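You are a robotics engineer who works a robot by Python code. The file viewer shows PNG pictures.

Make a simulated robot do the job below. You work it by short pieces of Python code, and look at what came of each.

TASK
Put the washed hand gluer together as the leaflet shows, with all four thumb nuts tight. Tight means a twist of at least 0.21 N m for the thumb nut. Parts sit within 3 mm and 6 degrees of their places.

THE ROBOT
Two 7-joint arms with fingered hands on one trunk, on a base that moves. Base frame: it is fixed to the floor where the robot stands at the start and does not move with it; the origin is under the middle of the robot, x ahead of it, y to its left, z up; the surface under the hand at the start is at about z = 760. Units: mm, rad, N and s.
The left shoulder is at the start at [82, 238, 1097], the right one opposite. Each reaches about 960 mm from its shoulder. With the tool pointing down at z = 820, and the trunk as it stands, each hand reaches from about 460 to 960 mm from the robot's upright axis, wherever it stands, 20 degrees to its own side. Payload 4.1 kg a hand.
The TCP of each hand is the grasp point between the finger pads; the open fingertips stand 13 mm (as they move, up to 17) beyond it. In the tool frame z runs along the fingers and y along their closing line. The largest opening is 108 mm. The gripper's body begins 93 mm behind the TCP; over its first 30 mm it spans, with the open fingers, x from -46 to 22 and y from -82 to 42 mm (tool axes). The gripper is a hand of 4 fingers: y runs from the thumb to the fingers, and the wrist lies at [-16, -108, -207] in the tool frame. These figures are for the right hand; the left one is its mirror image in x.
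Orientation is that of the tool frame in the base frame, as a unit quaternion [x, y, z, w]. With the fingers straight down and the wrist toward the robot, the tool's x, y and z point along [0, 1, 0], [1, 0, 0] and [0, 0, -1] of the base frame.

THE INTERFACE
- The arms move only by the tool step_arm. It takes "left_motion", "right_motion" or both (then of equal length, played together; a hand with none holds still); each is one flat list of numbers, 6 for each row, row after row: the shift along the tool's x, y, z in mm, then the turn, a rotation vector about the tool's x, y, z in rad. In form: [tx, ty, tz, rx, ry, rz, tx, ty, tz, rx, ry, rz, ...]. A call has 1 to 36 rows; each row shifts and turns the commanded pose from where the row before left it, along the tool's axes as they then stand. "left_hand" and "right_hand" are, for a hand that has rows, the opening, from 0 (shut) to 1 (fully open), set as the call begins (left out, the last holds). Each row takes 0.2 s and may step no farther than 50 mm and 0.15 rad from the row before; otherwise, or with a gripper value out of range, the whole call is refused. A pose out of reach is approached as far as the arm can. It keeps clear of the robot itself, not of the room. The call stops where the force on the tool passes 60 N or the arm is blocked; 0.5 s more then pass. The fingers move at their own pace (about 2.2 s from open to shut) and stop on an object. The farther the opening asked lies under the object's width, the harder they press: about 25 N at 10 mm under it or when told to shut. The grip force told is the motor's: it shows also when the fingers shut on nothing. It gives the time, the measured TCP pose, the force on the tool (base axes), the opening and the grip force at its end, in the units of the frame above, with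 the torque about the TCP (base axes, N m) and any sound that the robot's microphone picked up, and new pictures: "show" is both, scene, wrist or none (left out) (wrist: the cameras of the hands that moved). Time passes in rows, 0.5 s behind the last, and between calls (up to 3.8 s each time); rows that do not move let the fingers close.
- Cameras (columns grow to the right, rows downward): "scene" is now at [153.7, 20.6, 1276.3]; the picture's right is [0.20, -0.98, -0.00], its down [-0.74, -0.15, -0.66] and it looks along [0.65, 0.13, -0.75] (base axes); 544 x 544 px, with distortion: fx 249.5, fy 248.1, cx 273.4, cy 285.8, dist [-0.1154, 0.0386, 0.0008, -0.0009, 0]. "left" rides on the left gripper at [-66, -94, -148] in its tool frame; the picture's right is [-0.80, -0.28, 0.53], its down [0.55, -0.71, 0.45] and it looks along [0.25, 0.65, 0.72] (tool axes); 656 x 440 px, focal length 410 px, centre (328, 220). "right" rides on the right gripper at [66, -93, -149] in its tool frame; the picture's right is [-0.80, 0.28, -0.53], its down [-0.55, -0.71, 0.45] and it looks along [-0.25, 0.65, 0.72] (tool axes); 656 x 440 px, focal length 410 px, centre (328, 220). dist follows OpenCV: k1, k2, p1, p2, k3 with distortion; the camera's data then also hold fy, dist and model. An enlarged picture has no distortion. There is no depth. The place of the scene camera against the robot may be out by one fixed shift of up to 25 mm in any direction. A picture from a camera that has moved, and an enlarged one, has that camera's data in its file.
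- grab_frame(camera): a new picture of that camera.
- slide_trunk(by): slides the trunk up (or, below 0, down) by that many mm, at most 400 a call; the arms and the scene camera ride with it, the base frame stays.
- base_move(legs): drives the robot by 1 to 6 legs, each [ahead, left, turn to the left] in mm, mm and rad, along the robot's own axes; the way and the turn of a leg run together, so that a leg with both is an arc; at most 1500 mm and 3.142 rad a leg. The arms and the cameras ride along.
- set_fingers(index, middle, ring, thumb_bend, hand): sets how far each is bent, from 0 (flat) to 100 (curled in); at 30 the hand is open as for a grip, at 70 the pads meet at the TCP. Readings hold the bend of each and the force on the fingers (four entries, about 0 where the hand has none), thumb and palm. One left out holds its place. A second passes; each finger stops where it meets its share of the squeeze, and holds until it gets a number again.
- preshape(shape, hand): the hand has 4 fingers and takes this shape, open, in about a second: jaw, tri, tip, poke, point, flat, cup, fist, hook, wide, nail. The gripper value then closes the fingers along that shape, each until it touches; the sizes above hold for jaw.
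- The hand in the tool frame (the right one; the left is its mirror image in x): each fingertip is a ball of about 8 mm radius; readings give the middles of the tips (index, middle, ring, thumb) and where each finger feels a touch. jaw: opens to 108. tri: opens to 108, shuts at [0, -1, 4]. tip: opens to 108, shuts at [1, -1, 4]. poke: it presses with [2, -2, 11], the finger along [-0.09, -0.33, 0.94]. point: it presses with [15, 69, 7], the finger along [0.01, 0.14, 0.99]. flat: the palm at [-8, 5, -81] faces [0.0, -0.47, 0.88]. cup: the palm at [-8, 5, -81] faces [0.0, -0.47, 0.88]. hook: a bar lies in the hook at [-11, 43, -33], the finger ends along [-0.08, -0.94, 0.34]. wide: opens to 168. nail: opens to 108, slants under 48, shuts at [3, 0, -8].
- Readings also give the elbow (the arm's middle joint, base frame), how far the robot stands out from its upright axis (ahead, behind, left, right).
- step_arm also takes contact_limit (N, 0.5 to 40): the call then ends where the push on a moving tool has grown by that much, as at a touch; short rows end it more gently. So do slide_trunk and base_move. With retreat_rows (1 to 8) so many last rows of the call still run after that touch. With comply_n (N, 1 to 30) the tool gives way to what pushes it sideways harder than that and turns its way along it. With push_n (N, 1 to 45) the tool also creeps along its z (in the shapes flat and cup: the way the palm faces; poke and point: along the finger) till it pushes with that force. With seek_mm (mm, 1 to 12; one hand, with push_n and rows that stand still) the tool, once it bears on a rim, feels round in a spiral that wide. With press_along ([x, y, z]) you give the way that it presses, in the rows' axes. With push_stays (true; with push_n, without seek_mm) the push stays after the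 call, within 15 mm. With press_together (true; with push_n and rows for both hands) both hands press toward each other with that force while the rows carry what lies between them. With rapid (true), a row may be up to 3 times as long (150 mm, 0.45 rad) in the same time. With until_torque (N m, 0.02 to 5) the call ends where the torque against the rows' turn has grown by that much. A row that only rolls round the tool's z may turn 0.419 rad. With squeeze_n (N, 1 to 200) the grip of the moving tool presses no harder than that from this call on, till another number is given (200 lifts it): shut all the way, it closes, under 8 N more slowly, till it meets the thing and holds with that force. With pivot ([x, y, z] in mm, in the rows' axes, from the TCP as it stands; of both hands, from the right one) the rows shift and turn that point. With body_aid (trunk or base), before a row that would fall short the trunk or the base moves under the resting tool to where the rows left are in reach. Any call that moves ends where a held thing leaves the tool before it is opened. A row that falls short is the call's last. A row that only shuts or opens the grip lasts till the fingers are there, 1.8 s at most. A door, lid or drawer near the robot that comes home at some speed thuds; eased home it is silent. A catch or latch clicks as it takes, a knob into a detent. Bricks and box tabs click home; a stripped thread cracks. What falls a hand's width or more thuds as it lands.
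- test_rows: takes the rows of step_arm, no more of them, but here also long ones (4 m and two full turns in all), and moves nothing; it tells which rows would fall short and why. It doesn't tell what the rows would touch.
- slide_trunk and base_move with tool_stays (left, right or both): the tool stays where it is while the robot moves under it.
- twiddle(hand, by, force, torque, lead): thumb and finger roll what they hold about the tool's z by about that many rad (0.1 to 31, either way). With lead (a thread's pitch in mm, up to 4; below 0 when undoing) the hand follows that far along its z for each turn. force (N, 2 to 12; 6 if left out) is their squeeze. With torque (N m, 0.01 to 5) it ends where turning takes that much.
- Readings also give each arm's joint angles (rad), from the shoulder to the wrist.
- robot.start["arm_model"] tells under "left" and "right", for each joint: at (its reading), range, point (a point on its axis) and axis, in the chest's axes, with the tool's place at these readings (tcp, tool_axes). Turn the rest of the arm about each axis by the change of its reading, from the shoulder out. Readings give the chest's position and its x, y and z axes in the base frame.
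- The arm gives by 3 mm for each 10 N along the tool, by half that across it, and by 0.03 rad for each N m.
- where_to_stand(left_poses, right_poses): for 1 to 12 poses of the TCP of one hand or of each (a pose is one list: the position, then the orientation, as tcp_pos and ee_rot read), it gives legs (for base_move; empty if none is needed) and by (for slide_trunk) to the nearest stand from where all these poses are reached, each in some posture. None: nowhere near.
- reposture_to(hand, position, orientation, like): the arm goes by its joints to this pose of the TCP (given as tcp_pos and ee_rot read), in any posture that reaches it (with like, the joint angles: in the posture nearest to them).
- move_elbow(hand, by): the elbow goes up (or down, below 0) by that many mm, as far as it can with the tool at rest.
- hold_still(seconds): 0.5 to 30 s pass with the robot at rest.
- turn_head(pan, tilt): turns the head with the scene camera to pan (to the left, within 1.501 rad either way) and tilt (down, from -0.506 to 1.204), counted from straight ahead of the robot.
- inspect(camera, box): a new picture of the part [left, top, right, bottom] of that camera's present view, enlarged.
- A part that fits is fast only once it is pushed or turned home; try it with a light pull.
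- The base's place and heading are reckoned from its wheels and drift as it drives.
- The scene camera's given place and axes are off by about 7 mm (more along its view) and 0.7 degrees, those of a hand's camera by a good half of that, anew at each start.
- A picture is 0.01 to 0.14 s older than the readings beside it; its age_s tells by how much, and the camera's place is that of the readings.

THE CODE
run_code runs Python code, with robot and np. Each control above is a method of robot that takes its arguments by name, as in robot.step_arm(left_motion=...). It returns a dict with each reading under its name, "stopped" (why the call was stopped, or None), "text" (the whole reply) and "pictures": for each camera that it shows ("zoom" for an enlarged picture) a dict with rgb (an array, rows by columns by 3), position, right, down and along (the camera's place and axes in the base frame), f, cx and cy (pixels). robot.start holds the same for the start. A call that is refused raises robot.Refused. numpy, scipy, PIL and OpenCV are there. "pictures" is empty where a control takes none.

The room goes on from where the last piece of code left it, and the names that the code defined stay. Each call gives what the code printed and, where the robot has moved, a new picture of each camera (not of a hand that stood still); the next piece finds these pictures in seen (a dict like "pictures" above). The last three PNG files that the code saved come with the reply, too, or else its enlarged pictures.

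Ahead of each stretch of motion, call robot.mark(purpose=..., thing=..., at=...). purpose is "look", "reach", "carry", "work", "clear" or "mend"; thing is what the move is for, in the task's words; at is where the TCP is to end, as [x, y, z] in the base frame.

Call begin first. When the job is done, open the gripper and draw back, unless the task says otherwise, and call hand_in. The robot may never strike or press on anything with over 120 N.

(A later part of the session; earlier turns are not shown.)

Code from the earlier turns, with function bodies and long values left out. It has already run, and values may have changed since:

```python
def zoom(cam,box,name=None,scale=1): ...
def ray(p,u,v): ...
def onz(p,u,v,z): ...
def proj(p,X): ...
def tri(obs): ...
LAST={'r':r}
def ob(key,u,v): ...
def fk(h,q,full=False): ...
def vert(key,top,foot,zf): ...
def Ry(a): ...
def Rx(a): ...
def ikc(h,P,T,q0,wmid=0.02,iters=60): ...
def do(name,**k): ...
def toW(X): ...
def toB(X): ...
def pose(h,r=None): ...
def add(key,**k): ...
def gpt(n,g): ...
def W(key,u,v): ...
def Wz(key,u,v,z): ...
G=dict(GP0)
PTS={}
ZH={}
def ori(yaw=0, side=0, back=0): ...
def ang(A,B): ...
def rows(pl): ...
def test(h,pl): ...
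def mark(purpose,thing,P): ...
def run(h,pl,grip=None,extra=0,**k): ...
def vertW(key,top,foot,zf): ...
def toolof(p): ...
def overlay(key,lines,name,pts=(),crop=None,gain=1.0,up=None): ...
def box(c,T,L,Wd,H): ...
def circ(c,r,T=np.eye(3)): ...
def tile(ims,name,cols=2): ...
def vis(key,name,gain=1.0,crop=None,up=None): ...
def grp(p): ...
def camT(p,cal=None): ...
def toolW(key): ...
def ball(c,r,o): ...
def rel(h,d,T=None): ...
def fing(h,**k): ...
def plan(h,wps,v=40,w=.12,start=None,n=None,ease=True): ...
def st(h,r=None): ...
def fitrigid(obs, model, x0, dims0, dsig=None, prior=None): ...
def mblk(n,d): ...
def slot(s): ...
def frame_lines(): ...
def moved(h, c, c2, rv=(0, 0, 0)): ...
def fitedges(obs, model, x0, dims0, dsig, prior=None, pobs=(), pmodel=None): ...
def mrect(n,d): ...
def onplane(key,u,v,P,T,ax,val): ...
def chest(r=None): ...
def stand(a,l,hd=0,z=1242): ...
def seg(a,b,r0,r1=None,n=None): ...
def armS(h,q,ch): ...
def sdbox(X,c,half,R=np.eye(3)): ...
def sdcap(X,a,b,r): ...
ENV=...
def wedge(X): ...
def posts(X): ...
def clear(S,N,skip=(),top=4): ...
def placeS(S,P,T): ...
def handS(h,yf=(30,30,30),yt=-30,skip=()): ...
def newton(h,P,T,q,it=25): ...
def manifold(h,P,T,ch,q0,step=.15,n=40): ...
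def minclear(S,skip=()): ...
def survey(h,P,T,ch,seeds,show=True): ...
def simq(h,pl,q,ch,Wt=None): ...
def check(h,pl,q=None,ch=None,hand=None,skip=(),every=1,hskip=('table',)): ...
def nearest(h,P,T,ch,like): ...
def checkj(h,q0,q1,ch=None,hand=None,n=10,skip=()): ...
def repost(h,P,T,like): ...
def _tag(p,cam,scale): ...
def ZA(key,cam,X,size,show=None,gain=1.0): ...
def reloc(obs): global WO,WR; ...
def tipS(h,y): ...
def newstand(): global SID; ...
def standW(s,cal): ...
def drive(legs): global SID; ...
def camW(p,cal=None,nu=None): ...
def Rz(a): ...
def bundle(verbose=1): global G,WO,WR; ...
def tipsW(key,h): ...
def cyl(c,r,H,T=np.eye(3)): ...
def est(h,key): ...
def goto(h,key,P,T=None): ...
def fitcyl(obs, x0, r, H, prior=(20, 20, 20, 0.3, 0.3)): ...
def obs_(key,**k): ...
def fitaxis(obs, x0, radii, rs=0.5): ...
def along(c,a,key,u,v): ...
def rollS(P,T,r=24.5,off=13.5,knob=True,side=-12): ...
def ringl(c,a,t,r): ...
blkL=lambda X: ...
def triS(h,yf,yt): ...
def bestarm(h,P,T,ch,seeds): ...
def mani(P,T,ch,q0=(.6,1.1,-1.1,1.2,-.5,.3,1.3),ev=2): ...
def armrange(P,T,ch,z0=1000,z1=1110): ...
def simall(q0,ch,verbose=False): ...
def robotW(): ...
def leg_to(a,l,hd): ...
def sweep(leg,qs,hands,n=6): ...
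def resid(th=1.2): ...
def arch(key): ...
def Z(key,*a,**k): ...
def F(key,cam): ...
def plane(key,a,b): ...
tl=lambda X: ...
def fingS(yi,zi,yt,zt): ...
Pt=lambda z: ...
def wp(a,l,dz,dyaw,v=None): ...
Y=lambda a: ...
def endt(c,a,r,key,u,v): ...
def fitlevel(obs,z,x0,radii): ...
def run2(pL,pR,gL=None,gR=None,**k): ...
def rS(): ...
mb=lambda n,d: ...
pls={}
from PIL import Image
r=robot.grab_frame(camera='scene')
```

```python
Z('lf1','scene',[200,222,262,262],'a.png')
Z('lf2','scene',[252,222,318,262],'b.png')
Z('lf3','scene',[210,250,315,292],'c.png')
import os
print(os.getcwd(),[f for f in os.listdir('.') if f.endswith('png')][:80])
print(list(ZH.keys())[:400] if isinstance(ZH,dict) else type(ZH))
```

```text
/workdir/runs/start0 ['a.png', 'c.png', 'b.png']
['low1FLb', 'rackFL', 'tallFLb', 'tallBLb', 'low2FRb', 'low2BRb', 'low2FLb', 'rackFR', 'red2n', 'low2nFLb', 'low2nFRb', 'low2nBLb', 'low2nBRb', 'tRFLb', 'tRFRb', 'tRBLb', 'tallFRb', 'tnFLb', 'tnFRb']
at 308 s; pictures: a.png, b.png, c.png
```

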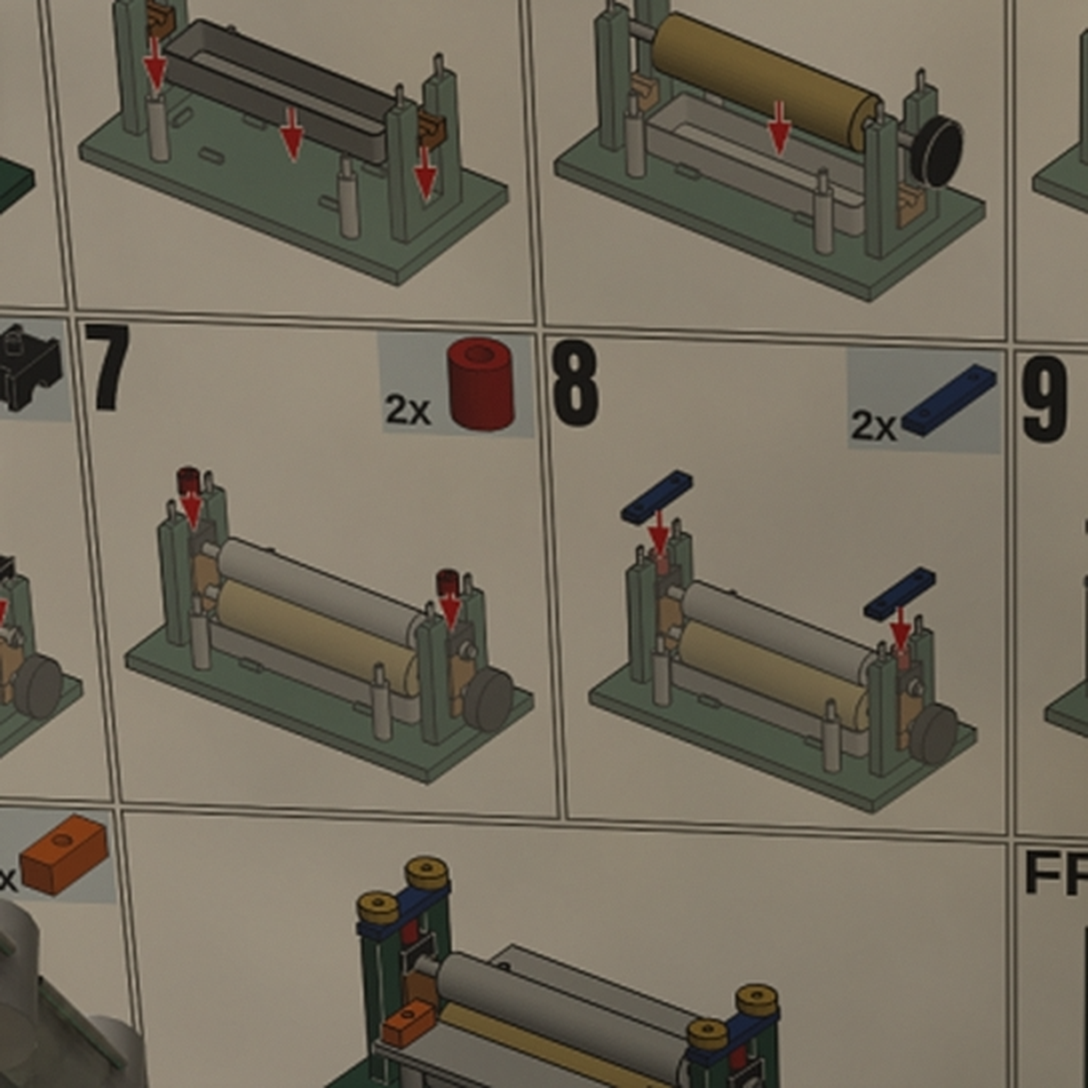

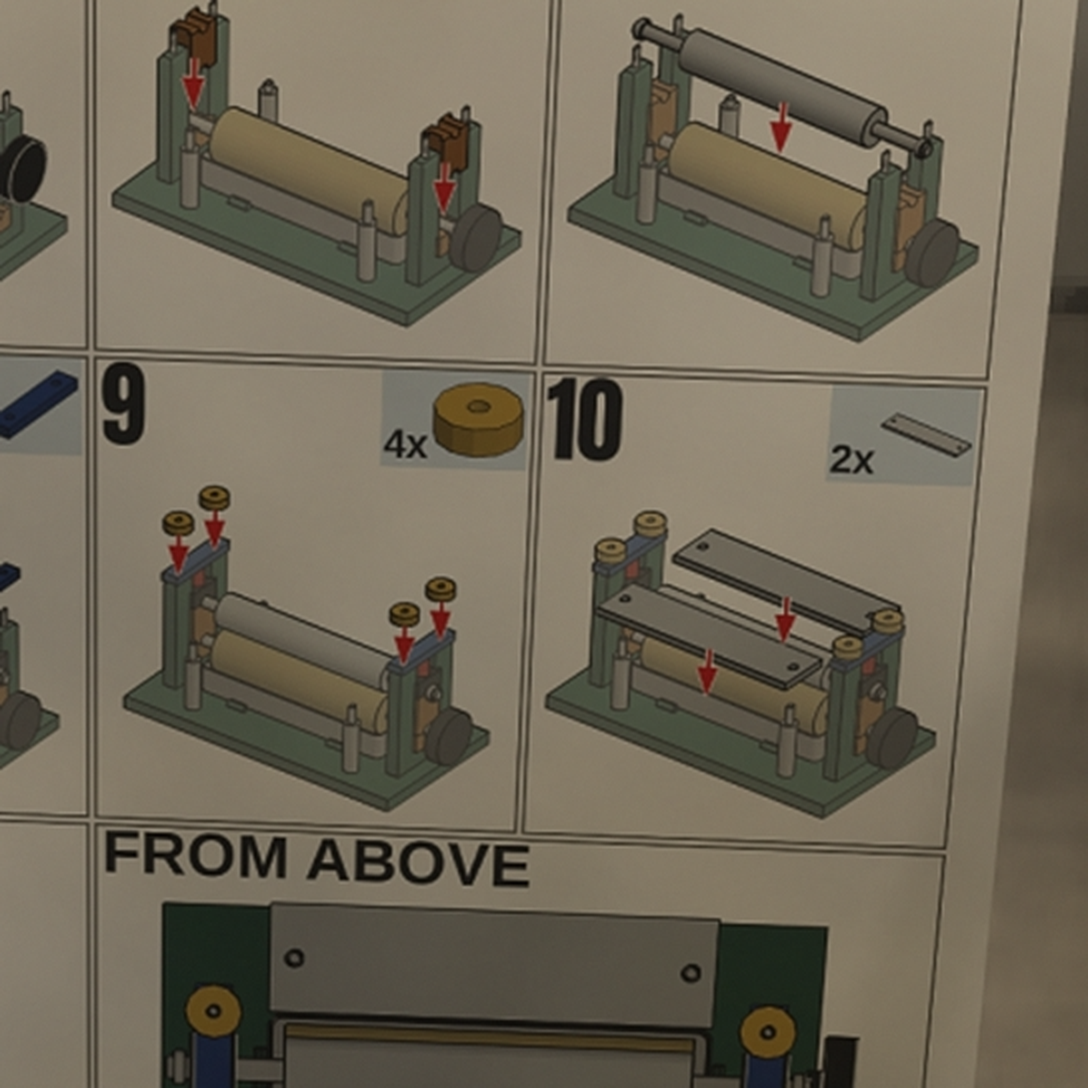

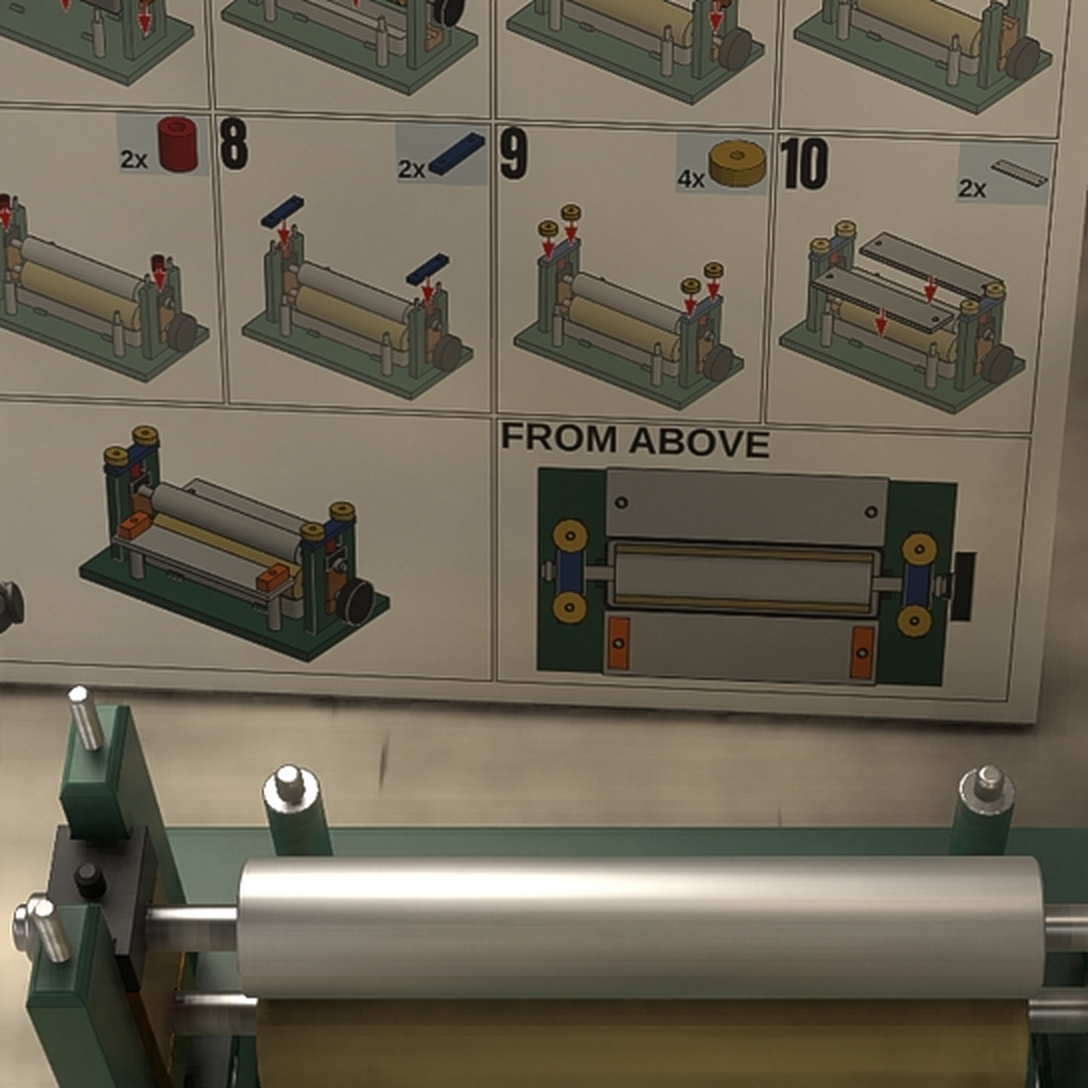

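```python
add('kL',stud_LB=(178,320),stud_LF=(638,72),pin_LF=(877,45))
add('kR',stud_RF=(422,52),stud_RB=(878,311),pin_RF=(170,26))
bundle(0)
print({k:round(float(v),3) for k,v in G.items()})
for key,uv,s in [('kL',(508,337),'L'),('kR',(545,320),'R')]:
    for z in (883,884,885): print(key,z,Wz(key,*uv,z).round(1),slot(s).round(1))
print(tipS('left',9)); print(tipS('right',9))
print(LAST['r'].keys())
print(LAST['r']['text'][:3000])
```

```text
, 'palm', 'palm', 'palm', 'palm', 'palm', 'palm', 'palm', 'palm', 'palm', 'palm', 'palm', 'palm', 'palm', 'palm', 'palm', 'palm', 'palm', 'palm', 'palm', 'palm', 'palm', 'palm', 'palm', 'palm', 'palm', 'palm', 'palm', 'palm', 'cam', 'cam', 'cam', 'cam', 'cam', 'cam', 'cam', 'cam', 'cam', 'cam', 'curled', 'curled', 'curled', 'curled', 'curled', 'curled', 'curled', 'curled', 'curled', 'curled', 'curled', 'curled', 'curled', 'curled', 'curled', 'curled', 'curled', 'curled', 'curled', 'curled', 'curled', 'curled', 'curled', 'curled', 'curled', 'curled', 'curled'])
(array([[  12.  ,   29.  ,  -85.  ,   12.  ],
       [  11.28,   28.82,  -78.67,   11.75],
       [  10.56,   28.64,  -72.34,   11.5 ],
       [   9.84,   28.47,  -66.01,   11.25],
       [   9.12,   28.29,  -59.67,   11.  ],
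       [   8.4 ,   28.11,  -53.34,   10.75],
       [   7.69,   27.93,  -47.01,   10.5 ],
       [   6.97,   27.76,  -40.68,   10.25],
       [   6.25,   27.58,  -34.35,   10.  ],
       [   6.25,   27.58,  -34.35,   10.  ],
       [   5.41,   25.52,  -29.06,    9.7 ],
       [   4.58,   23.46,  -23.77,    9.4 ],
       [   3.74,   21.4 ,  -18.48,    9.1 ],
       [   2.91,   19.34,  -13.19,    8.8 ],
       [   2.07,   17.28,   -7.9 ,    8.5 ],
       [   2.07,   17.28,   -7.9 ,    8.5 ],
       [   1.71,   14.52,   -3.93,    8.33],
       [   1.36,   11.76,    0.03,    8.17],
       [   1.  ,    9.  ,    4.  ,    8.  ],
       [   0.  ,  -30.  ,  -98.  ,   19.  ],
       [   0.  ,  -30.5 ,  -87.89,   18.2 ],
       [   0.  ,  -31.  ,  -77.78,   17.4 ],
       [   0.  ,  -31.5 ,  -67.66,   16.6 ],
       [   0.  ,  -32.  ,  -57.55,   15.8 ],
       [   0.  ,  -32.5 ,  -47.44,   15.  ],
       [   0.  ,  -32.5 ,  -47.44,   13.  ],
       [  -0.4 ,  -29.64,  -40.73,   12.5 ],
       [  -0.8 ,  -26.77,  -34.02,   12.  ],
       [  -1.2 ,  -23.91,  -27.32,   11.5 ],
       [  -1.6 ,  -21.04,  -20.61,   11.  ],
       [  -2.  ,  -18.18,  -13.9 ,   10.5 ],
       [  -2.  ,  -18.18,  -13.9 ,   10.  ],
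       [  -2.  ,  -15.88,   -9.43,    9.5 ],
       [  -2.  ,  -13.59,   -4.95,    9.  ],
       [  -2.  ,  -11.29,   -0.48,    8.5 ],
       [  -2.  ,   -9.  ,    4.  ,    8.  ],
       [   8.  ,   20.  ,  -95.  ,   19.  ],
       [   7.  ,   10.  , -101.  ,   19.62],
       [   6.  ,    0.  , -107.  ,   20.25],
       [   5.  ,  -10.  , -113.  ,   20.88],
       [   4.  ,  -20.  , -119.  ,   21.5 ],
       [   3.  ,  -30.  , -125.  ,   22.12],
       [   2.  ,  -40.  , -131.  ,   22.75],
       [   1.  ,  -50.  , -137.  ,   23.38],
       [   0.  ,  -60.  , -143.  ,   24.  ],
       [ -12.  ,   20.  ,  -95.  ,   19.  ],
       [ -12.5 ,   10.  , -101.  ,   19.62],
       [ -13.  ,    0.  , -107.  ,   20.25],
       [ -13.5 ,  -10.  , -113.  ,   20.88],
       [ -14.  ,  -20.  , -119.  ,   21.5 ],
       [ -14.5 ,  -30.  , -125.  ,   22.12],
       [ -15.  ,  -40.  , -131.  ,   22.75],
       [ -15.5 ,  -50.  , -137.  ,   23.38],
       [ -16.  ,  -60.  , -143.  ,   24.  ],
       [ -32.  ,   20.  ,  -95.  ,   19.  ],
       [ -32.  ,   10.  , -101.  ,   19.62],
       [ -32.  ,    0.  , -107.  ,   20.25],
       [ -32.  ,  -10.  , -113.  ,   20.88],
       [ -32.  ,  -20.  , -119.  ,   21.5 ],
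       [ -32.  ,  -30.  , -125.  ,   22.12],
       [ -32.  ,  -40.  , -131.  ,   22.75],
       [ -32.  ,  -50.  , -137.  ,   23.38],
       [ -32.  ,  -60.  , -143.  ,   24.  ],
       [ -16.  ,  -68.  , -155.  ,   38.  ],
       [ -16.  ,  -88.  , -181.  ,   38.  ],
       [ -16.  , -108.  , -207.  ,   38.  ],
       [  71.  , -101.  , -158.  ,   21.  ],
       [  66.  , -100.  , -158.  ,   12.  ],
       [  59.  ,  -98.12, -159.5 ,   12.  ],
       [  52.  ,  -96.25, -161.  ,   12.  ],
       [  45.  ,  -94.38, -162.5 ,   12.  ],
       [  38.  ,  -92.5 , -164.  ,   12.  ],
       [  31.  ,  -90.62, -165.5 ,   12.  ],
       [  24.  ,  -88.75, -167.  ,   12.  ],
       [  17.  ,  -86.88, -168.5 ,   12.  ],
       [  10.  ,  -85.  , -170.  ,   12.  ],
       [ -11.  ,   29.  ,  -85.  ,   12.  ],
       [ -11.  ,   27.88,  -78.88,   11.75],
       [ -11.  ,   26.75,  -72.75,   11.5 ],
       [ -11.  ,   25.62,  -66.62,   11.25],
       [ -11.  ,   24.5 ,  -60.5 ,   11.  ],
       [ -11.  ,   23.38,  -54.38,   10.75],
       [ -11.  ,   22.25,  -48.25,   10.5 ],
       [ -11.  ,   21.12,  -42.12,   10.25],
       [ -11.  ,   20.  ,  -36.  ,   10.  ],
       [ -11.  ,   20.  ,  -36.  ,   10.  ],
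       [ -10.75,   14.  ,  -36.  ,    9.75],
       [ -10.5 ,    8.  ,  -36.  ,    9.5 ],
       [ -10.25,    2.  ,  -36.  ,    9.25],
       [ -10.  ,   -4.  ,  -36.  ,    9.  ],
       [ -33.  ,   29.  ,  -85.  ,   12.  ],
       [ -32.57,   27.43,  -78.86,   11.71],
       [ -32.14,   25.86,  -72.71,   11.43],
       [ -31.71,   24.29,  -66.57,   11.14],
       [ -31.29,   22.71,  -60.43,   10.86],
       [ -30.86,   21.14,  -54.29,   10.57],
       [ -30.43,   19.57,  -48.14,   10.29],
       [ -30.  ,   18.  ,  -42.  ,   10.  ],
       [ -30.  ,   18.  ,  -42.  ,   10.  ],
       [ -29.5 ,   11.5 ,  -42.5 ,    9.75],
       [ -29.  ,    5.  ,  -43.  ,    9.5 ],
       [ -28.5 ,   -1.5 ,  -43.5 ,    9.25],
       [ -28.  ,   -8.  ,  -44.  ,    9.  ]]), ['index', 'index', 'index', 'index', 'index', 'index', 'index', 'index', 'index', 'index', 'index', 'index', 'index', 'index', 'index', 'index', 'index', 'index', 'index', 'thumb', 'thumb', 'thumb', 'thumb', 'thumb', 'thumb', 'thumb', 'thumb', 'thumb', 'thumb', 'thumb', 'thumb', 'thumb', 'thumb', 'thumb', 'thumb', 'thumb', 'palm', 'palm', 'palm', 'palm', 'palm', 'palm', 'palm', 'palm', 'palm', 'palm', 'palm', 'palm', 'palm', 'palm', 'palm', 'palm', 'palm', 'palm', 'palm', 'palm', 'palm', 'palm', 'palm', 'palm', 'palm', 'palm', 'palm', 'palm', 'palm', 'palm', 'cam', 'cam', 'cam', 'cam', 'cam', 'cam', 'cam', 'cam', 'cam', 'cam', 'curled', 'curled', 'curled', 'curled', 'curled', 'curled', 'curled', 'curled', 'curled', 'curled', 'curled', 'curled', 'curled', 'curled', 'curled', 'curled', 'curled', 'curled', 'curled', 'curled', 'curled', 'curled', 'curled', 'curled', 'curled', 'curled', 'curled'])
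dict_keys(['stopped', 'text', 't', 'left_tcp_pos', 'left_ee_rot', 'left_wrist_force', 'left_moment', 'left_width', 'left_finger_force', 'left_shape', 'left_bend', 'left_finger forces', 'left_fingertips', 'left_joint angles', 'left_elbow', 'right_tcp_pos', 'right_ee_rot', 'right_wrist_force', 'right_moment', 'right_width', 'right_finger_force', 'right_shape', 'right_bend', 'right_finger forces', 'right_fingertips', 'right_joint angles', 'right_elbow', 'trunk travel left (down, up)', 'robot x, y, heading', 'stands out', 'chest position', 'chest axes', 'head pan, tilt', 'pictures'])
t: 296.0
left_tcp_pos: [495.4, 307.3, 957.0]
left_ee_rot: [0.969, 0.245, -0.025, 0.007]
left_wrist_force: [0.9, 0.0, 0.1]
left_moment: [-0.02, 0.01, -0.01]
left_width: 103.9
left_finger_force: 0.1
left_shape: tip
left_bend: [30.0, 93.0, 95.0, 33.0]
left_finger forces: [0.1, 0.1, 0.1, 0.0, 0.0, 0.0]
left_fingertips: [[0.7, 61.4, 3.0], [10.1, -4.4, -49.5], [27.0, -8.3, -58.9], [6.6, -61.0, 1.9]]
left_joint angles: [1.389, 1.374, -1.639, 2.194, 1.976, -0.627, -0.689]
left_elbow: [182.5, 523.9, 1321.5]
right_tcp_pos: [665.1, -79.4, 954.2]
right_ee_rot: [-0.178, 0.984, -0.005, -0.03]
right_wrist_force: [-0.4, 0.4, -0.6]
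right_moment: [-0.01, 0.04, -0.02]
right_width: 101.6
right_finger_force: 0.1
right_shape: tip
right_bend: [31.0, 91.0, 93.0, 30.0]
right_finger forces: [0.0, 0.0, 0.1, 0.0, 0.1, 0.1]
right_fingertips: [[0.0, 60.2, 2.8], [-10.0, -4.1, -47.6], [-27.2, -8.0, -54.9], [-6.9, -59.9, 1.6]]
right_joint angles: [1.248, 1.326, -1.459, 2.22, 1.843, -0.693, -0.55]
right_elbow: [642.0, -479.6, 1290.2]
trunk travel left (down, up): [-754.0, 186.0]
robot x, y, heading: [134.2, -102.4, 0.424]
stands out: [565.0, 289.0, 634.0, 629.0]
chest position: [140.9, -98.3, 1249.6]
chest axes: [[0.9124, 0.4092, -0.0037], [-0.4092, 0.9124, 0.0], [0.0034, 0.0016, 1.0]]
head pan, tilt: [0.0, 0.949]
at 308 s; pictures: none, as the robot has not moved
```

```python
print({k:round(float(v),3) for k,v in G.items()})
for key,uv,s in [('kL',(508,337),'L'),('kR',(545,320),'R')]:
    for z in (883,884,885): print(key,z,Wz(key,*uv,z).round(1),slot(s).round(1))
print([ (e[0] if isinstance(e,(tuple,list)) else e) for e in ENV] if not isinstance(ENV,dict) else list(ENV.keys()))
r1=PTS['red1'];r2=PTS['red2n']
for yaw in (-86,-70,-55):
    pl=plan('left',[([r1[0],r1[1]-30,880],None),([r1[0],r1[1],800],ori(yaw))],v=35)
    print('L',yaw,len(pl));print(check('left',pl,hand=tipS('left',30)))
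for yaw in (86,70,55,40):
    pl=plan('right',[([r2[0]-50,r2[1]+20,890],None),([r2[0],r2[1],800],ori(yaw))],v=35)
    print('R',yaw,len(pl));print(check('right',pl,hand=tipS('right',30)))
```

```text
ndex', 'rack') 
[[ 1.25  1.33 -1.46  2.22  1.84 -0.69 -0.55]
 [ 1.24  1.33 -1.44  2.17  1.91 -0.72 -0.62]
 [ 1.22  1.33 -1.42  2.08  1.99 -0.77 -0.74]
 [ 1.2   1.32 -1.39  1.97  2.07 -0.82 -0.86]
 [ 1.17  1.29 -1.37  1.84  2.12 -0.88 -0.97]
 [ 1.14  1.24 -1.35  1.71  2.16 -0.93 -1.07]
 [ 1.12  1.18 -1.34  1.56  2.18 -0.98 -1.17]
 [ 1.09  1.12 -1.32  1.44  2.18 -0.99 -1.25]
 [ 1.05  1.05 -1.31  1.31  2.18 -0.99 -1.33]
 [ 1.03  0.99 -1.3   1.22  2.18 -1.   -1.39]
 [ 1.02  0.96 -1.29  1.17  2.17 -1.   -1.42]]
R 70 11
0 [  10. -203.  954.] [ 1.25  1.33 -1.46  2.22  1.84 -0.69 -0.55] lim4 0.29 el [-176. -558. 1291.] (266, 'wrist', 'posts') (47, 'index', 'posts') 
1 [  20. -215.  953.] [ 1.24  1.33 -1.44  2.17  1.91 -0.72 -0.62] lim4 0.34 el [-177. -559. 1290.] (272, 'wrist', 'posts') (57, 'index', 'posts') 
2 [  39. -237.  949.] [ 1.22  1.33 -1.42  2.08  1.99 -0.77 -0.74] lim4 0.43 el [-179. -560. 1287.] (282, 'wrist', 'posts') (78, 'index', 'posts') 
3 [  61. -263.  941.] [ 1.2   1.32 -1.39  1.97  2.07 -0.82 -0.86] lim4 0.55 el [-177. -559. 1280.] (280, 'wrist', 'wall') (103, 'index', 'posts') 
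4 [  83. -286.  928.] [ 1.17  1.29 -1.37  1.84  2.12 -0.88 -0.97] lim4 0.67 el [-171. -556. 1269.] (258, 'wrist', 'wall') (125, 'index', 'posts') 
5 [ 105. -306.  911.] [ 1.14  1.24 -1.35  1.71  2.16 -0.93 -1.07] lim5 0.71 el [-161. -549. 1255.] (236, 'wrist', 'wall') (149, 'index', 'posts') 
6 [ 129. -322.  891.] [ 1.12  1.18 -1.34  1.56  2.18 -0.98 -1.17] lim5 0.68 el [-148. -537. 1237.] (214, 'wrist', 'wall') (142, 'index', 'rack') 
7 [ 149. -332.  865.] [ 1.09  1.14 -1.34  1.49  2.16 -0.9  -1.15] lim5 0.70 el [-143. -532. 1222.] (210, 'wrist', 'wall') (107, 'index', 'rack') 
8 [ 165. -339.  835.] [ 1.05  1.1  -1.35  1.42  2.14 -0.82 -1.13] lim5 0.72 el [-139. -525. 1205.] (200, 'wrist', 'rack') (73, 'index', 'rack') 
9 [ 175. -342.  811.] [ 1.03  1.07 -1.36  1.37  2.12 -0.76 -1.11] lim5 0.74 el [-135. -519. 1191.] (178, 'wrist', 'rack') (47, 'index', 'rack') 
10 [ 179. -342.  800.] [ 1.02  1.05 -1.37  1.35  2.11 -0.73 -1.1 ] lim5 0.75 el [-133. -515. 1184.] (167, 'wrist', 'rack') (36, 'index', 'rack') 
[[ 1.25  1.33 -1.46  2.22  1.84 -0.69 -0.55]
 [ 1.24  1.33 -1.44  2.17  1.91 -0.72 -0.62]
 [ 1.22  1.33 -1.42  2.08  1.99 -0.77 -0.74]
 [ 1.2   1.32 -1.39  1.97  2.07 -0.82 -0.86]
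 [ 1.17  1.29 -1.37  1.84  2.12 -0.88 -0.97]
 [ 1.14  1.24 -1.35  1.71  2.16 -0.93 -1.07]
 [ 1.12  1.18 -1.34  1.56  2.18 -0.98 -1.17]
 [ 1.09  1.14 -1.34  1.49  2.16 -0.9  -1.15]
 [ 1.05  1.1  -1.35  1.42  2.14 -0.82 -1.13]
 [ 1.03  1.07 -1.36  1.37  2.12 -0.76 -1.11]
 [ 1.02  1.05 -1.37  1.35  2.11 -0.73 -1.1 ]]
R 55 13
0 [  10. -203.  954.] [ 1.25  1.33 -1.46  2.22  1.84 -0.69 -0.55] lim4 0.29 el [-176. -558. 1291.] (266, 'wrist', 'posts') (47, 'index', 'posts') 
1 [  20. -214.  951.] [ 1.24  1.32 -1.45  2.17  1.9  -0.72 -0.62] lim4 0.34 el [-176. -559. 1289.] (270, 'wrist', 'posts') (55, 'index', 'posts') 
2 [  38. -234.  945.] [ 1.22  1.32 -1.42  2.08  1.98 -0.76 -0.73] lim4 0.43 el [-176. -559. 1285.] (277, 'wrist', 'posts') (73, 'index', 'posts') 
3 [  59. -258.  936.] [ 1.19  1.31 -1.4   1.97  2.05 -0.81 -0.85] lim4 0.54 el [-174. -558. 1277.] (281, 'wrist', 'wall') (96, 'index', 'posts') 
4 [  81. -280.  926.] [ 1.17  1.28 -1.38  1.86  2.11 -0.86 -0.96] lim4 0.66 el [-170. -555. 1268.] (260, 'wrist', 'wall') (119, 'index', 'posts') 
5 [ 102. -302.  913.] [ 1.14  1.25 -1.36  1.73  2.15 -0.92 -1.06] lim5 0.71 el [-162. -550. 1256.] (240, 'wrist', 'wall') (144, 'index', 'posts') 
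6 [ 124. -319.  895.] [ 1.12  1.19 -1.34  1.59  2.18 -0.97 -1.15] lim5 0.69 el [-151. -540. 1241.] (219, 'wrist', 'wall') (146, 'index', 'rack') 
7 [ 140. -327.  879.] [ 1.1   1.17 -1.35  1.54  2.16 -0.91 -1.12] lim5 0.70 el [-147. -537. 1231.] (214, 'wrist', 'wall') (124, 'index', 'rack') 
8 [ 152. -333.  862.] [ 1.09  1.16 -1.37  1.52  2.13 -0.82 -1.05] lim5 0.73 el [-147. -536. 1225.] (217, 'wrist', 'wall') (101, 'index', 'rack') 
9 [ 163. -338.  843.] [ 1.07  1.15 -1.4   1.51  2.09 -0.72 -0.96] lim5 0.77 el [-146. -534. 1218.] (212, 'wrist', 'rack') (78, 'index', 'rack') 
10 [ 172. -341.  823.] [ 1.07  1.13 -1.45  1.5   2.04 -0.6  -0.85] lim5 0.83 el [-144. -531. 1211.] (196, 'wrist', 'rack') (54, 'index', 'rack') 
11 [ 177. -342.  808.] [ 1.07  1.12 -1.5   1.5   1.98 -0.5  -0.74] lim5 0.88 el [-142. -528. 1208.] (184, 'wrist', 'rack') (38, 'index', 'rack') 
12 [ 179. -342.  800.] [ 1.07  1.11 -1.54  1.51  1.95 -0.45 -0.68] lim5 0.92 el [-140. -527. 1207.] (178, 'wrist', 'rack') (30, 'index', 'rack') 
[[ 1.25  1.33 -1.46  2.22  1.84 -0.69 -0.55]
 [ 1.24  1.32 -1.45  2.17  1.9  -0.72 -0.62]
 [ 1.22  1.32 -1.42  2.08  1.98 -0.76 -0.73]
 [ 1.19  1.31 -1.4   1.97  2.05 -0.81 -0.85]
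 [ 1.17  1.28 -1.38  1.86  2.11 -0.86 -0.96]
 [ 1.14  1.25 -1.36  1.73  2.15 -0.92 -1.06]
 [ 1.12  1.19 -1.34  1.59  2.18 -0.97 -1.15]
 [ 1.1   1.17 -1.35  1.54  2.16 -0.91 -1.12]
 [ 1.09  1.16 -1.37  1.52  2.13 -0.82 -1.05]
 [ 1.07  1.15 -1.4   1.51  2.09 -0.72 -0.96]
 [ 1.07  1.13 -1.45  1.5   2.04 -0.6  -0.85]
 [ 1.07  1.12 -1.5   1.5   1.98 -0.5  -0.74]
 [ 1.07  1.11 -1.54  1.51  1.95 -0.45 -0.68]]
R 40 15
0 [  10. -203.  954.] [ 1.25  1.33 -1.46  2.22  1.84 -0.69 -0.55] lim4 0.29 el [-176. -558. 1291.] (266, 'wrist', 'posts') (47, 'index', 'posts') 
1 [  20. -214.  950.] [ 1.24  1.32 -1.45  2.17  1.9  -0.72 -0.62] lim4 0.34 el [-176. -558. 1288.] (269, 'wrist', 'posts') (54, 'index', 'posts') 
2 [  39. -234.  942.] [ 1.22  1.32 -1.43  2.08  1.97 -0.75 -0.73] lim4 0.43 el [-175. -558. 1283.] (275, 'wrist', 'posts') (72, 'index', 'posts') 
3 [  61. -257.  933.] [ 1.19  1.3  -1.4   1.97  2.05 -0.81 -0.85] lim4 0.55 el [-173. -557. 1275.] (280, 'wrist', 'wall') (95, 'index', 'posts') 
4 [  83. -281.  922.] [ 1.16  1.28 -1.38  1.85  2.11 -0.86 -0.96] lim4 0.67 el [-168. -554. 1265.] (258, 'wrist', 'wall') (119, 'index', 'posts') 
5 [ 105. -303.  910.] [ 1.14  1.24 -1.35  1.71  2.15 -0.92 -1.07] lim5 0.71 el [-160. -548. 1253.] (237, 'wrist', 'wall') (145, 'index', 'posts') 
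6 [ 127. -321.  892.] [ 1.12  1.18 -1.33  1.57  2.18 -0.97 -1.16] lim5 0.68 el [-149. -538. 1238.] (215, 'wrist', 'wall') (144, 'index', 'rack') 
7 [ 139. -327.  879.] [ 1.1   1.18 -1.35  1.55  2.16 -0.9  -1.1 ] lim5 0.71 el [-149. -538. 1232.] (216, 'wrist', 'wall') (124, 'index', 'rack') 
8 [ 150. -331.  866.] [ 1.09  1.17 -1.38  1.55  2.12 -0.8  -1.  ] lim5 0.74 el [-149. -538. 1229.] (220, 'wrist', 'wall') (106, 'index', 'rack') 
9 [ 159. -335.  854.] [ 1.09  1.17 -1.42  1.55  2.08 -0.7  -0.89] lim5 0.79 el [-150. -538. 1227.] (223, 'wrist', 'rack') (88, 'index', 'rack') 
10 [ 167. -338.  841.] [ 1.1   1.17 -1.47  1.56  2.01 -0.59 -0.76] lim5 0.85 el [-149. -537. 1226.] (214, 'wrist', 'rack') (71, 'index', 'rack') 
11 [ 173. -340.  828.] [ 1.12  1.16 -1.56  1.58  1.91 -0.46 -0.58] lim4 0.93 el [-146. -535. 1227.] (205, 'wrist', 'rack') (55, 'index', 'rack') 
12 [ 178. -342.  815.] [ 1.17  1.15 -1.71  1.61  1.75 -0.31 -0.31] lim3 0.86 el [-139. -530. 1234.] (198, 'wrist', 'rack') (40, 'index', 'rack') 
13 [ 179. -342.  805.] [ 1.21  1.14 -1.86  1.63  1.44 -0.18  0.08] lim3 0.71 el [-134. -525. 1239.] (194, 'wrist', 'rack') (30, 'index', 'rack') 
14 [ 179. -342.  800.] [ 1.14  1.14 -1.8   1.63  1.24 -0.2   0.27] lim3 0.77 el [-142. -531. 1224.] (192, 'wrist', 'rack') (26, 'index', 'rack') 
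[[ 1.25  1.33 -1.46  2.22  1.84 -0.69 -0.55]
 [ 1.24  1.32 -1.45  2.17  1.9  -0.72 -0.62]
 [ 1.22  1.32 -1.43  2.08  1.97 -0.75 -0.73]
 [ 1.19  1.3  -1.4   1.97  2.05 -0.81 -0.85]
 [ 1.16  1.28 -1.38  1.85  2.11 -0.86 -0.96]
 [ 1.14  1.24 -1.35  1.71  2.15 -0.92 -1.07]
 [ 1.12  1.18 -1.33  1.57  2.18 -0.97 -1.16]
 [ 1.1   1.18 -1.35  1.55  2.16 -0.9  -1.1 ]
 [ 1.09  1.17 -1.38  1.55  2.12 -0.8  -1.  ]
 [ 1.09  1.17 -1.42  1.55  2.08 -0.7  -0.89]
 [ 1.1   1.17 -1.47  1.56  2.01 -0.59 -0.76]
 [ 1.12  1.16 -1.56  1.58  1.91 -0.46 -0.58]
 [ 1.17  1.15 -1.71  1.61  1.75 -0.31 -0.31]
 [ 1.21  1.14 -1.86  1.63  1.44 -0.18  0.08]
 [ 1.14  1.14 -1.8   1.63  1.24 -0.2   0.27]]
at 308 s; pictures: none, as the robot has not moved
```

```python
import io,contextlib
def chk(h,pl,hand=None,last=3,**k):
    b=io.StringIO()
    with contextlib.redirect_stdout(b):
        qs=check(h,pl,hand=hand,**k)
    L=b.getvalue().strip().split('\n')
    import re
    lim=min(float(re.search(r'lim\d (-?[\d.]+)',x).group(1)) for x in L if 'lim' in x)
    cl=[]
    for x in L:
        for m in re.finditer(r"\((-?\d+), '(\w+)', '(\w+)'\)",x): cl.append((int(m.group(1)),m.group(2),m.group(3),x.split()[0]))
    print(h,len(pl),'rows; min lim',lim,'min clear',sorted(cl)[:2],'q_end',np.round(qs[-1],2))
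    return qs
print({k:round(float(v),3) for k,v in G.items()})
for key,uv,s in [('kL',(508,337),'L'),('kR',(545,320),'R')]:
    for z in (883,884,885): print(key,z,Wz(key,*uv,z).round(1),slot(s).round(1))
print(list(ENV.keys()) if isinstance(ENV,dict) else [e[0] for e in ENV])
r1=PTS['red1'];r2=PTS['red2n']
pl=plan('left',[([r1[0],r1[1]-30,880],None),([r1[0],r1[1],800],ori(-88))],v=35)
_=chk('left',pl,hand=tipS('left',30))
pl=plan('right',[([r2[0]-50,r2[1]+20,890],None),([r2[0],r2[1],800],ori(80))],v=35)
_=chk('right',pl,hand=tipS('right',30))
```

```text
{'gx': -12.657, 'gy': 7.836, 'gyaw': -0.01, 'zt': 760.203, 'zb': 775.993, 'su': 135.004, 'sv': 29.988, 'sz': 918.739, 'pu': 95.842, 'pv': 58.935, 'pzf': 852.437, 'pzb': 840.413, 'ph': 6.875, 'po': 42.853, 'pi': 14.959, 'pcz': 895.718, 'bz': 795.491, 'sbz': 895.0, 'shz': 832.994}
kL 883 [-10.9 141.2 883. ] [-11.4 142.8]
kL 884 [-11.1 141.9 884. ] [-11.4 142.8]
kL 885 [-11.2 142.6 885. ] [-11.4 142.8]
kR 883 [ -13.3 -124.8  883. ] [ -14.  -127.2]
kR 884 [ -13.5 -125.5  884. ] [ -14.  -127.2]
kR 885 [ -13.7 -126.3  885. ] [ -14.  -127.2]
['table', 'wall', 'sill', 'leaflet', 'pages', 'wedge', 'yellow', 'rack', 'posts', 'silver']
left 10 rows; min lim 0.32 min clear [(50, 'index', 'posts', '0'), (59, 'index', 'posts', '1')] q_end [ 1.    1.34 -1.55  1.74  2.26 -0.7  -1.46]
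right 11 rows; min lim 0.29 min clear [(40, 'index', 'rack', '10'), (47, 'index', 'posts', '0')] q_end [ 1.01  1.   -1.31  1.24  2.16 -0.9  -1.31]
at 308 s; pictures: none, as the robot has not moved
```

```python
ZA('sL','scene',np.r_[slot('L')[:2],890],110,'a.png',gain=1.4)
ZA('sR','scene',np.r_[slot('R')[:2],890],110,'b.png',gain=1.4)
```

```text
at 312 s; pictures: a.png, b.png
```

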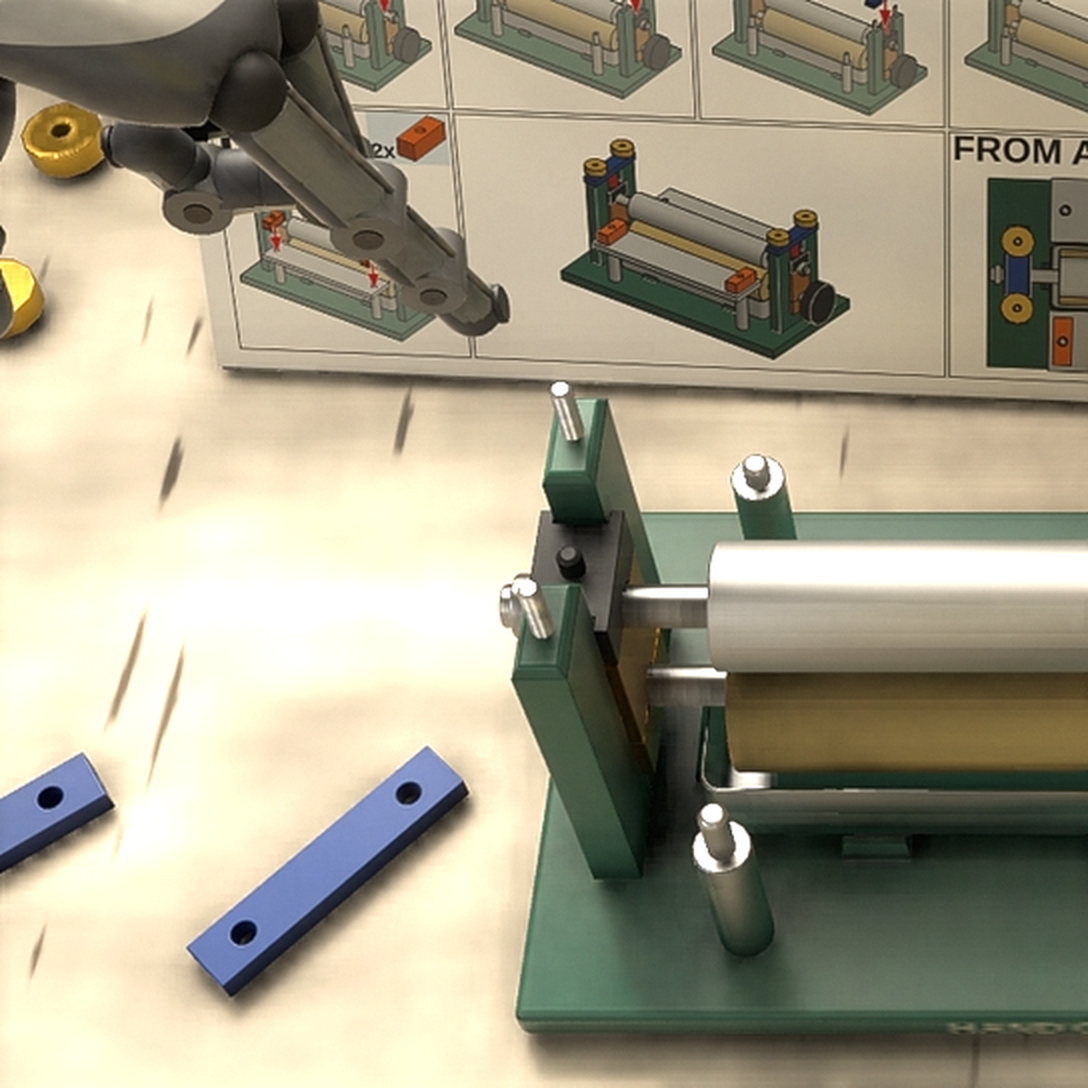

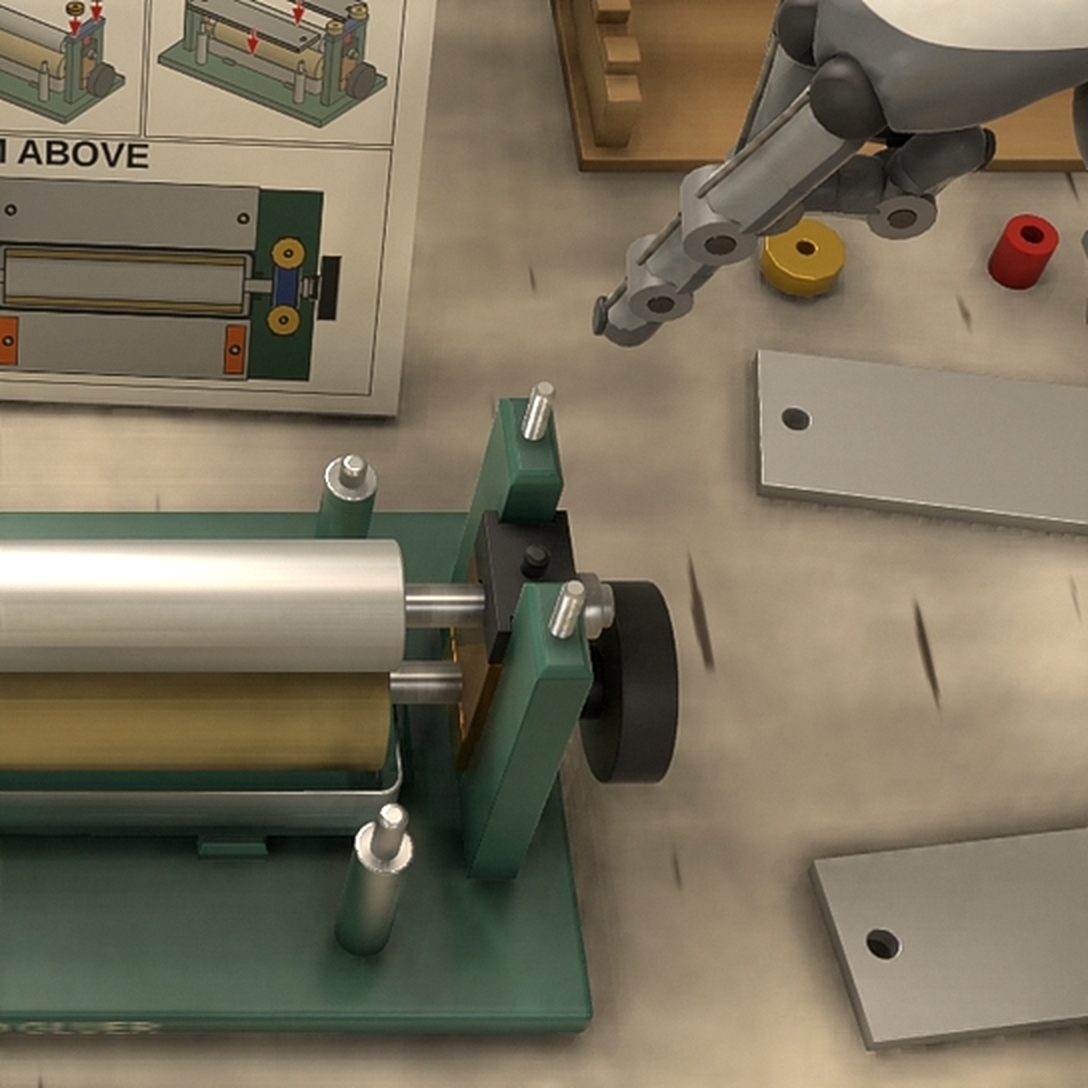

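```python
add('sL',stud_LB=(560,388),stud_LF=(524,585),pin_LB=(755,463),pin_LF=(711,813),bpL=(568,554),b2a=(244,932),b2b=(408,792),b1b=(49,797))
add('sR',stud_RB=(545,389),stud_RF=(574,589),pin_RB=(352,463),pin_RF=(392,813),bpR=(537,553),p1a=(795,419),p2a=(884,944),nut1=(806,247),red2n=(1032,234))
add('kL',bpL=(508,336));add('kR',bpR=(546,320))
bundle(0)
for k in ['bpL','bpR','red1','red2n','nut1','b2a','b2b']:print(k,PTS[k].round(1))
print(slot('L'),slot('R'))
```

```text
bpL [-11.3 142.8 885.4]
bpR [ -13.9 -127.2  886.3]
red1 [ 24.  373.4 779.9]
red2n [ 179.4 -342.1  780.1]
nut1 [ 179.1 -264.9  773.6]
b2a [-66.9 251.3 768.8]
b2b [-22.7 210.7 768.5]
[-11.36 142.83] [ -13.96 -127.17]
at 312 s; pictures: none, as the robot has not moved
```

```python
r1=PTS['red1'];r2=PTS['red2n']
TL=ori(-88);TR=ori(80)
pL=plan('left',[([r1[0],r1[1]-30,885],None),([r1[0],r1[1]-2,798],TL)],v=35,n=11)
pR=plan('right',[([r2[0]-50,r2[1]+20,890],None),([r2[0],r2[1]+2,798],TR)],v=35,n=11)
mark('reach','red sleeves',[r1[0],r1[1],777])
r=run2(pL,pR,0.38,0.38)
for h in ['left','right']:
    print(h,pose(h)[0].round(1),r[h+'_width'],r[h+'_fingertips'])
ZA('a','left',r1,110,'a.png');ZA('b','right',r2,110,'b.png')
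```

```text
left t 314.6 P [ 24.46 370.87 796.9 ] F [ 0.51  0.65 -0.1 ] M [0.03 0.01 0.  ] w 40.7 grip 0.0 ff [0.0, 0.0, 0.1, 0.1, 0.0, 0.0]
   q [1.012, 1.342, -1.562, 1.742, 2.272, -0.691, -1.461] elbow [-203.37  568.09 1234.2 ] chest z 1243.9
   err [ 0.45 -0.5  -1.1 ] rot deg [-0.32  0.18  0.05]
right t 314.6 P [ 179.83 -338.5   800.2 ] F [-0.04 -0.09 -0.2 ] M [-0.    0.01 -0.01] w 39.0 grip 0.1 ff [0.0, 0.1, 0.0, 0.1, 0.0, 0.1]
   q [1.009, 1.007, -1.3, 1.262, 2.147, -0.895, -1.288] elbow [-123.67 -503.31 1168.4 ] chest z 1243.9
   err [0.48 1.64 2.2 ] rot deg [ 0.22 -0.07 -0.16]
left [ 24.5 370.9 796.9] 40.7 [[0.3, 28.3, 5.1], [10.1, -3.8, -51.0], [26.6, -7.6, -59.3], [1.9, -28.7, 2.5]]
right [ 179.8 -338.5  800.2] 39.0 [[-0.3, 27.9, 4.7], [-10.0, -3.9, -51.1], [-26.4, -7.4, -59.2], [-2.2, -29.5, 3.1]]
at 315 s; pictures: scene, right, left, a.png, b.png
```

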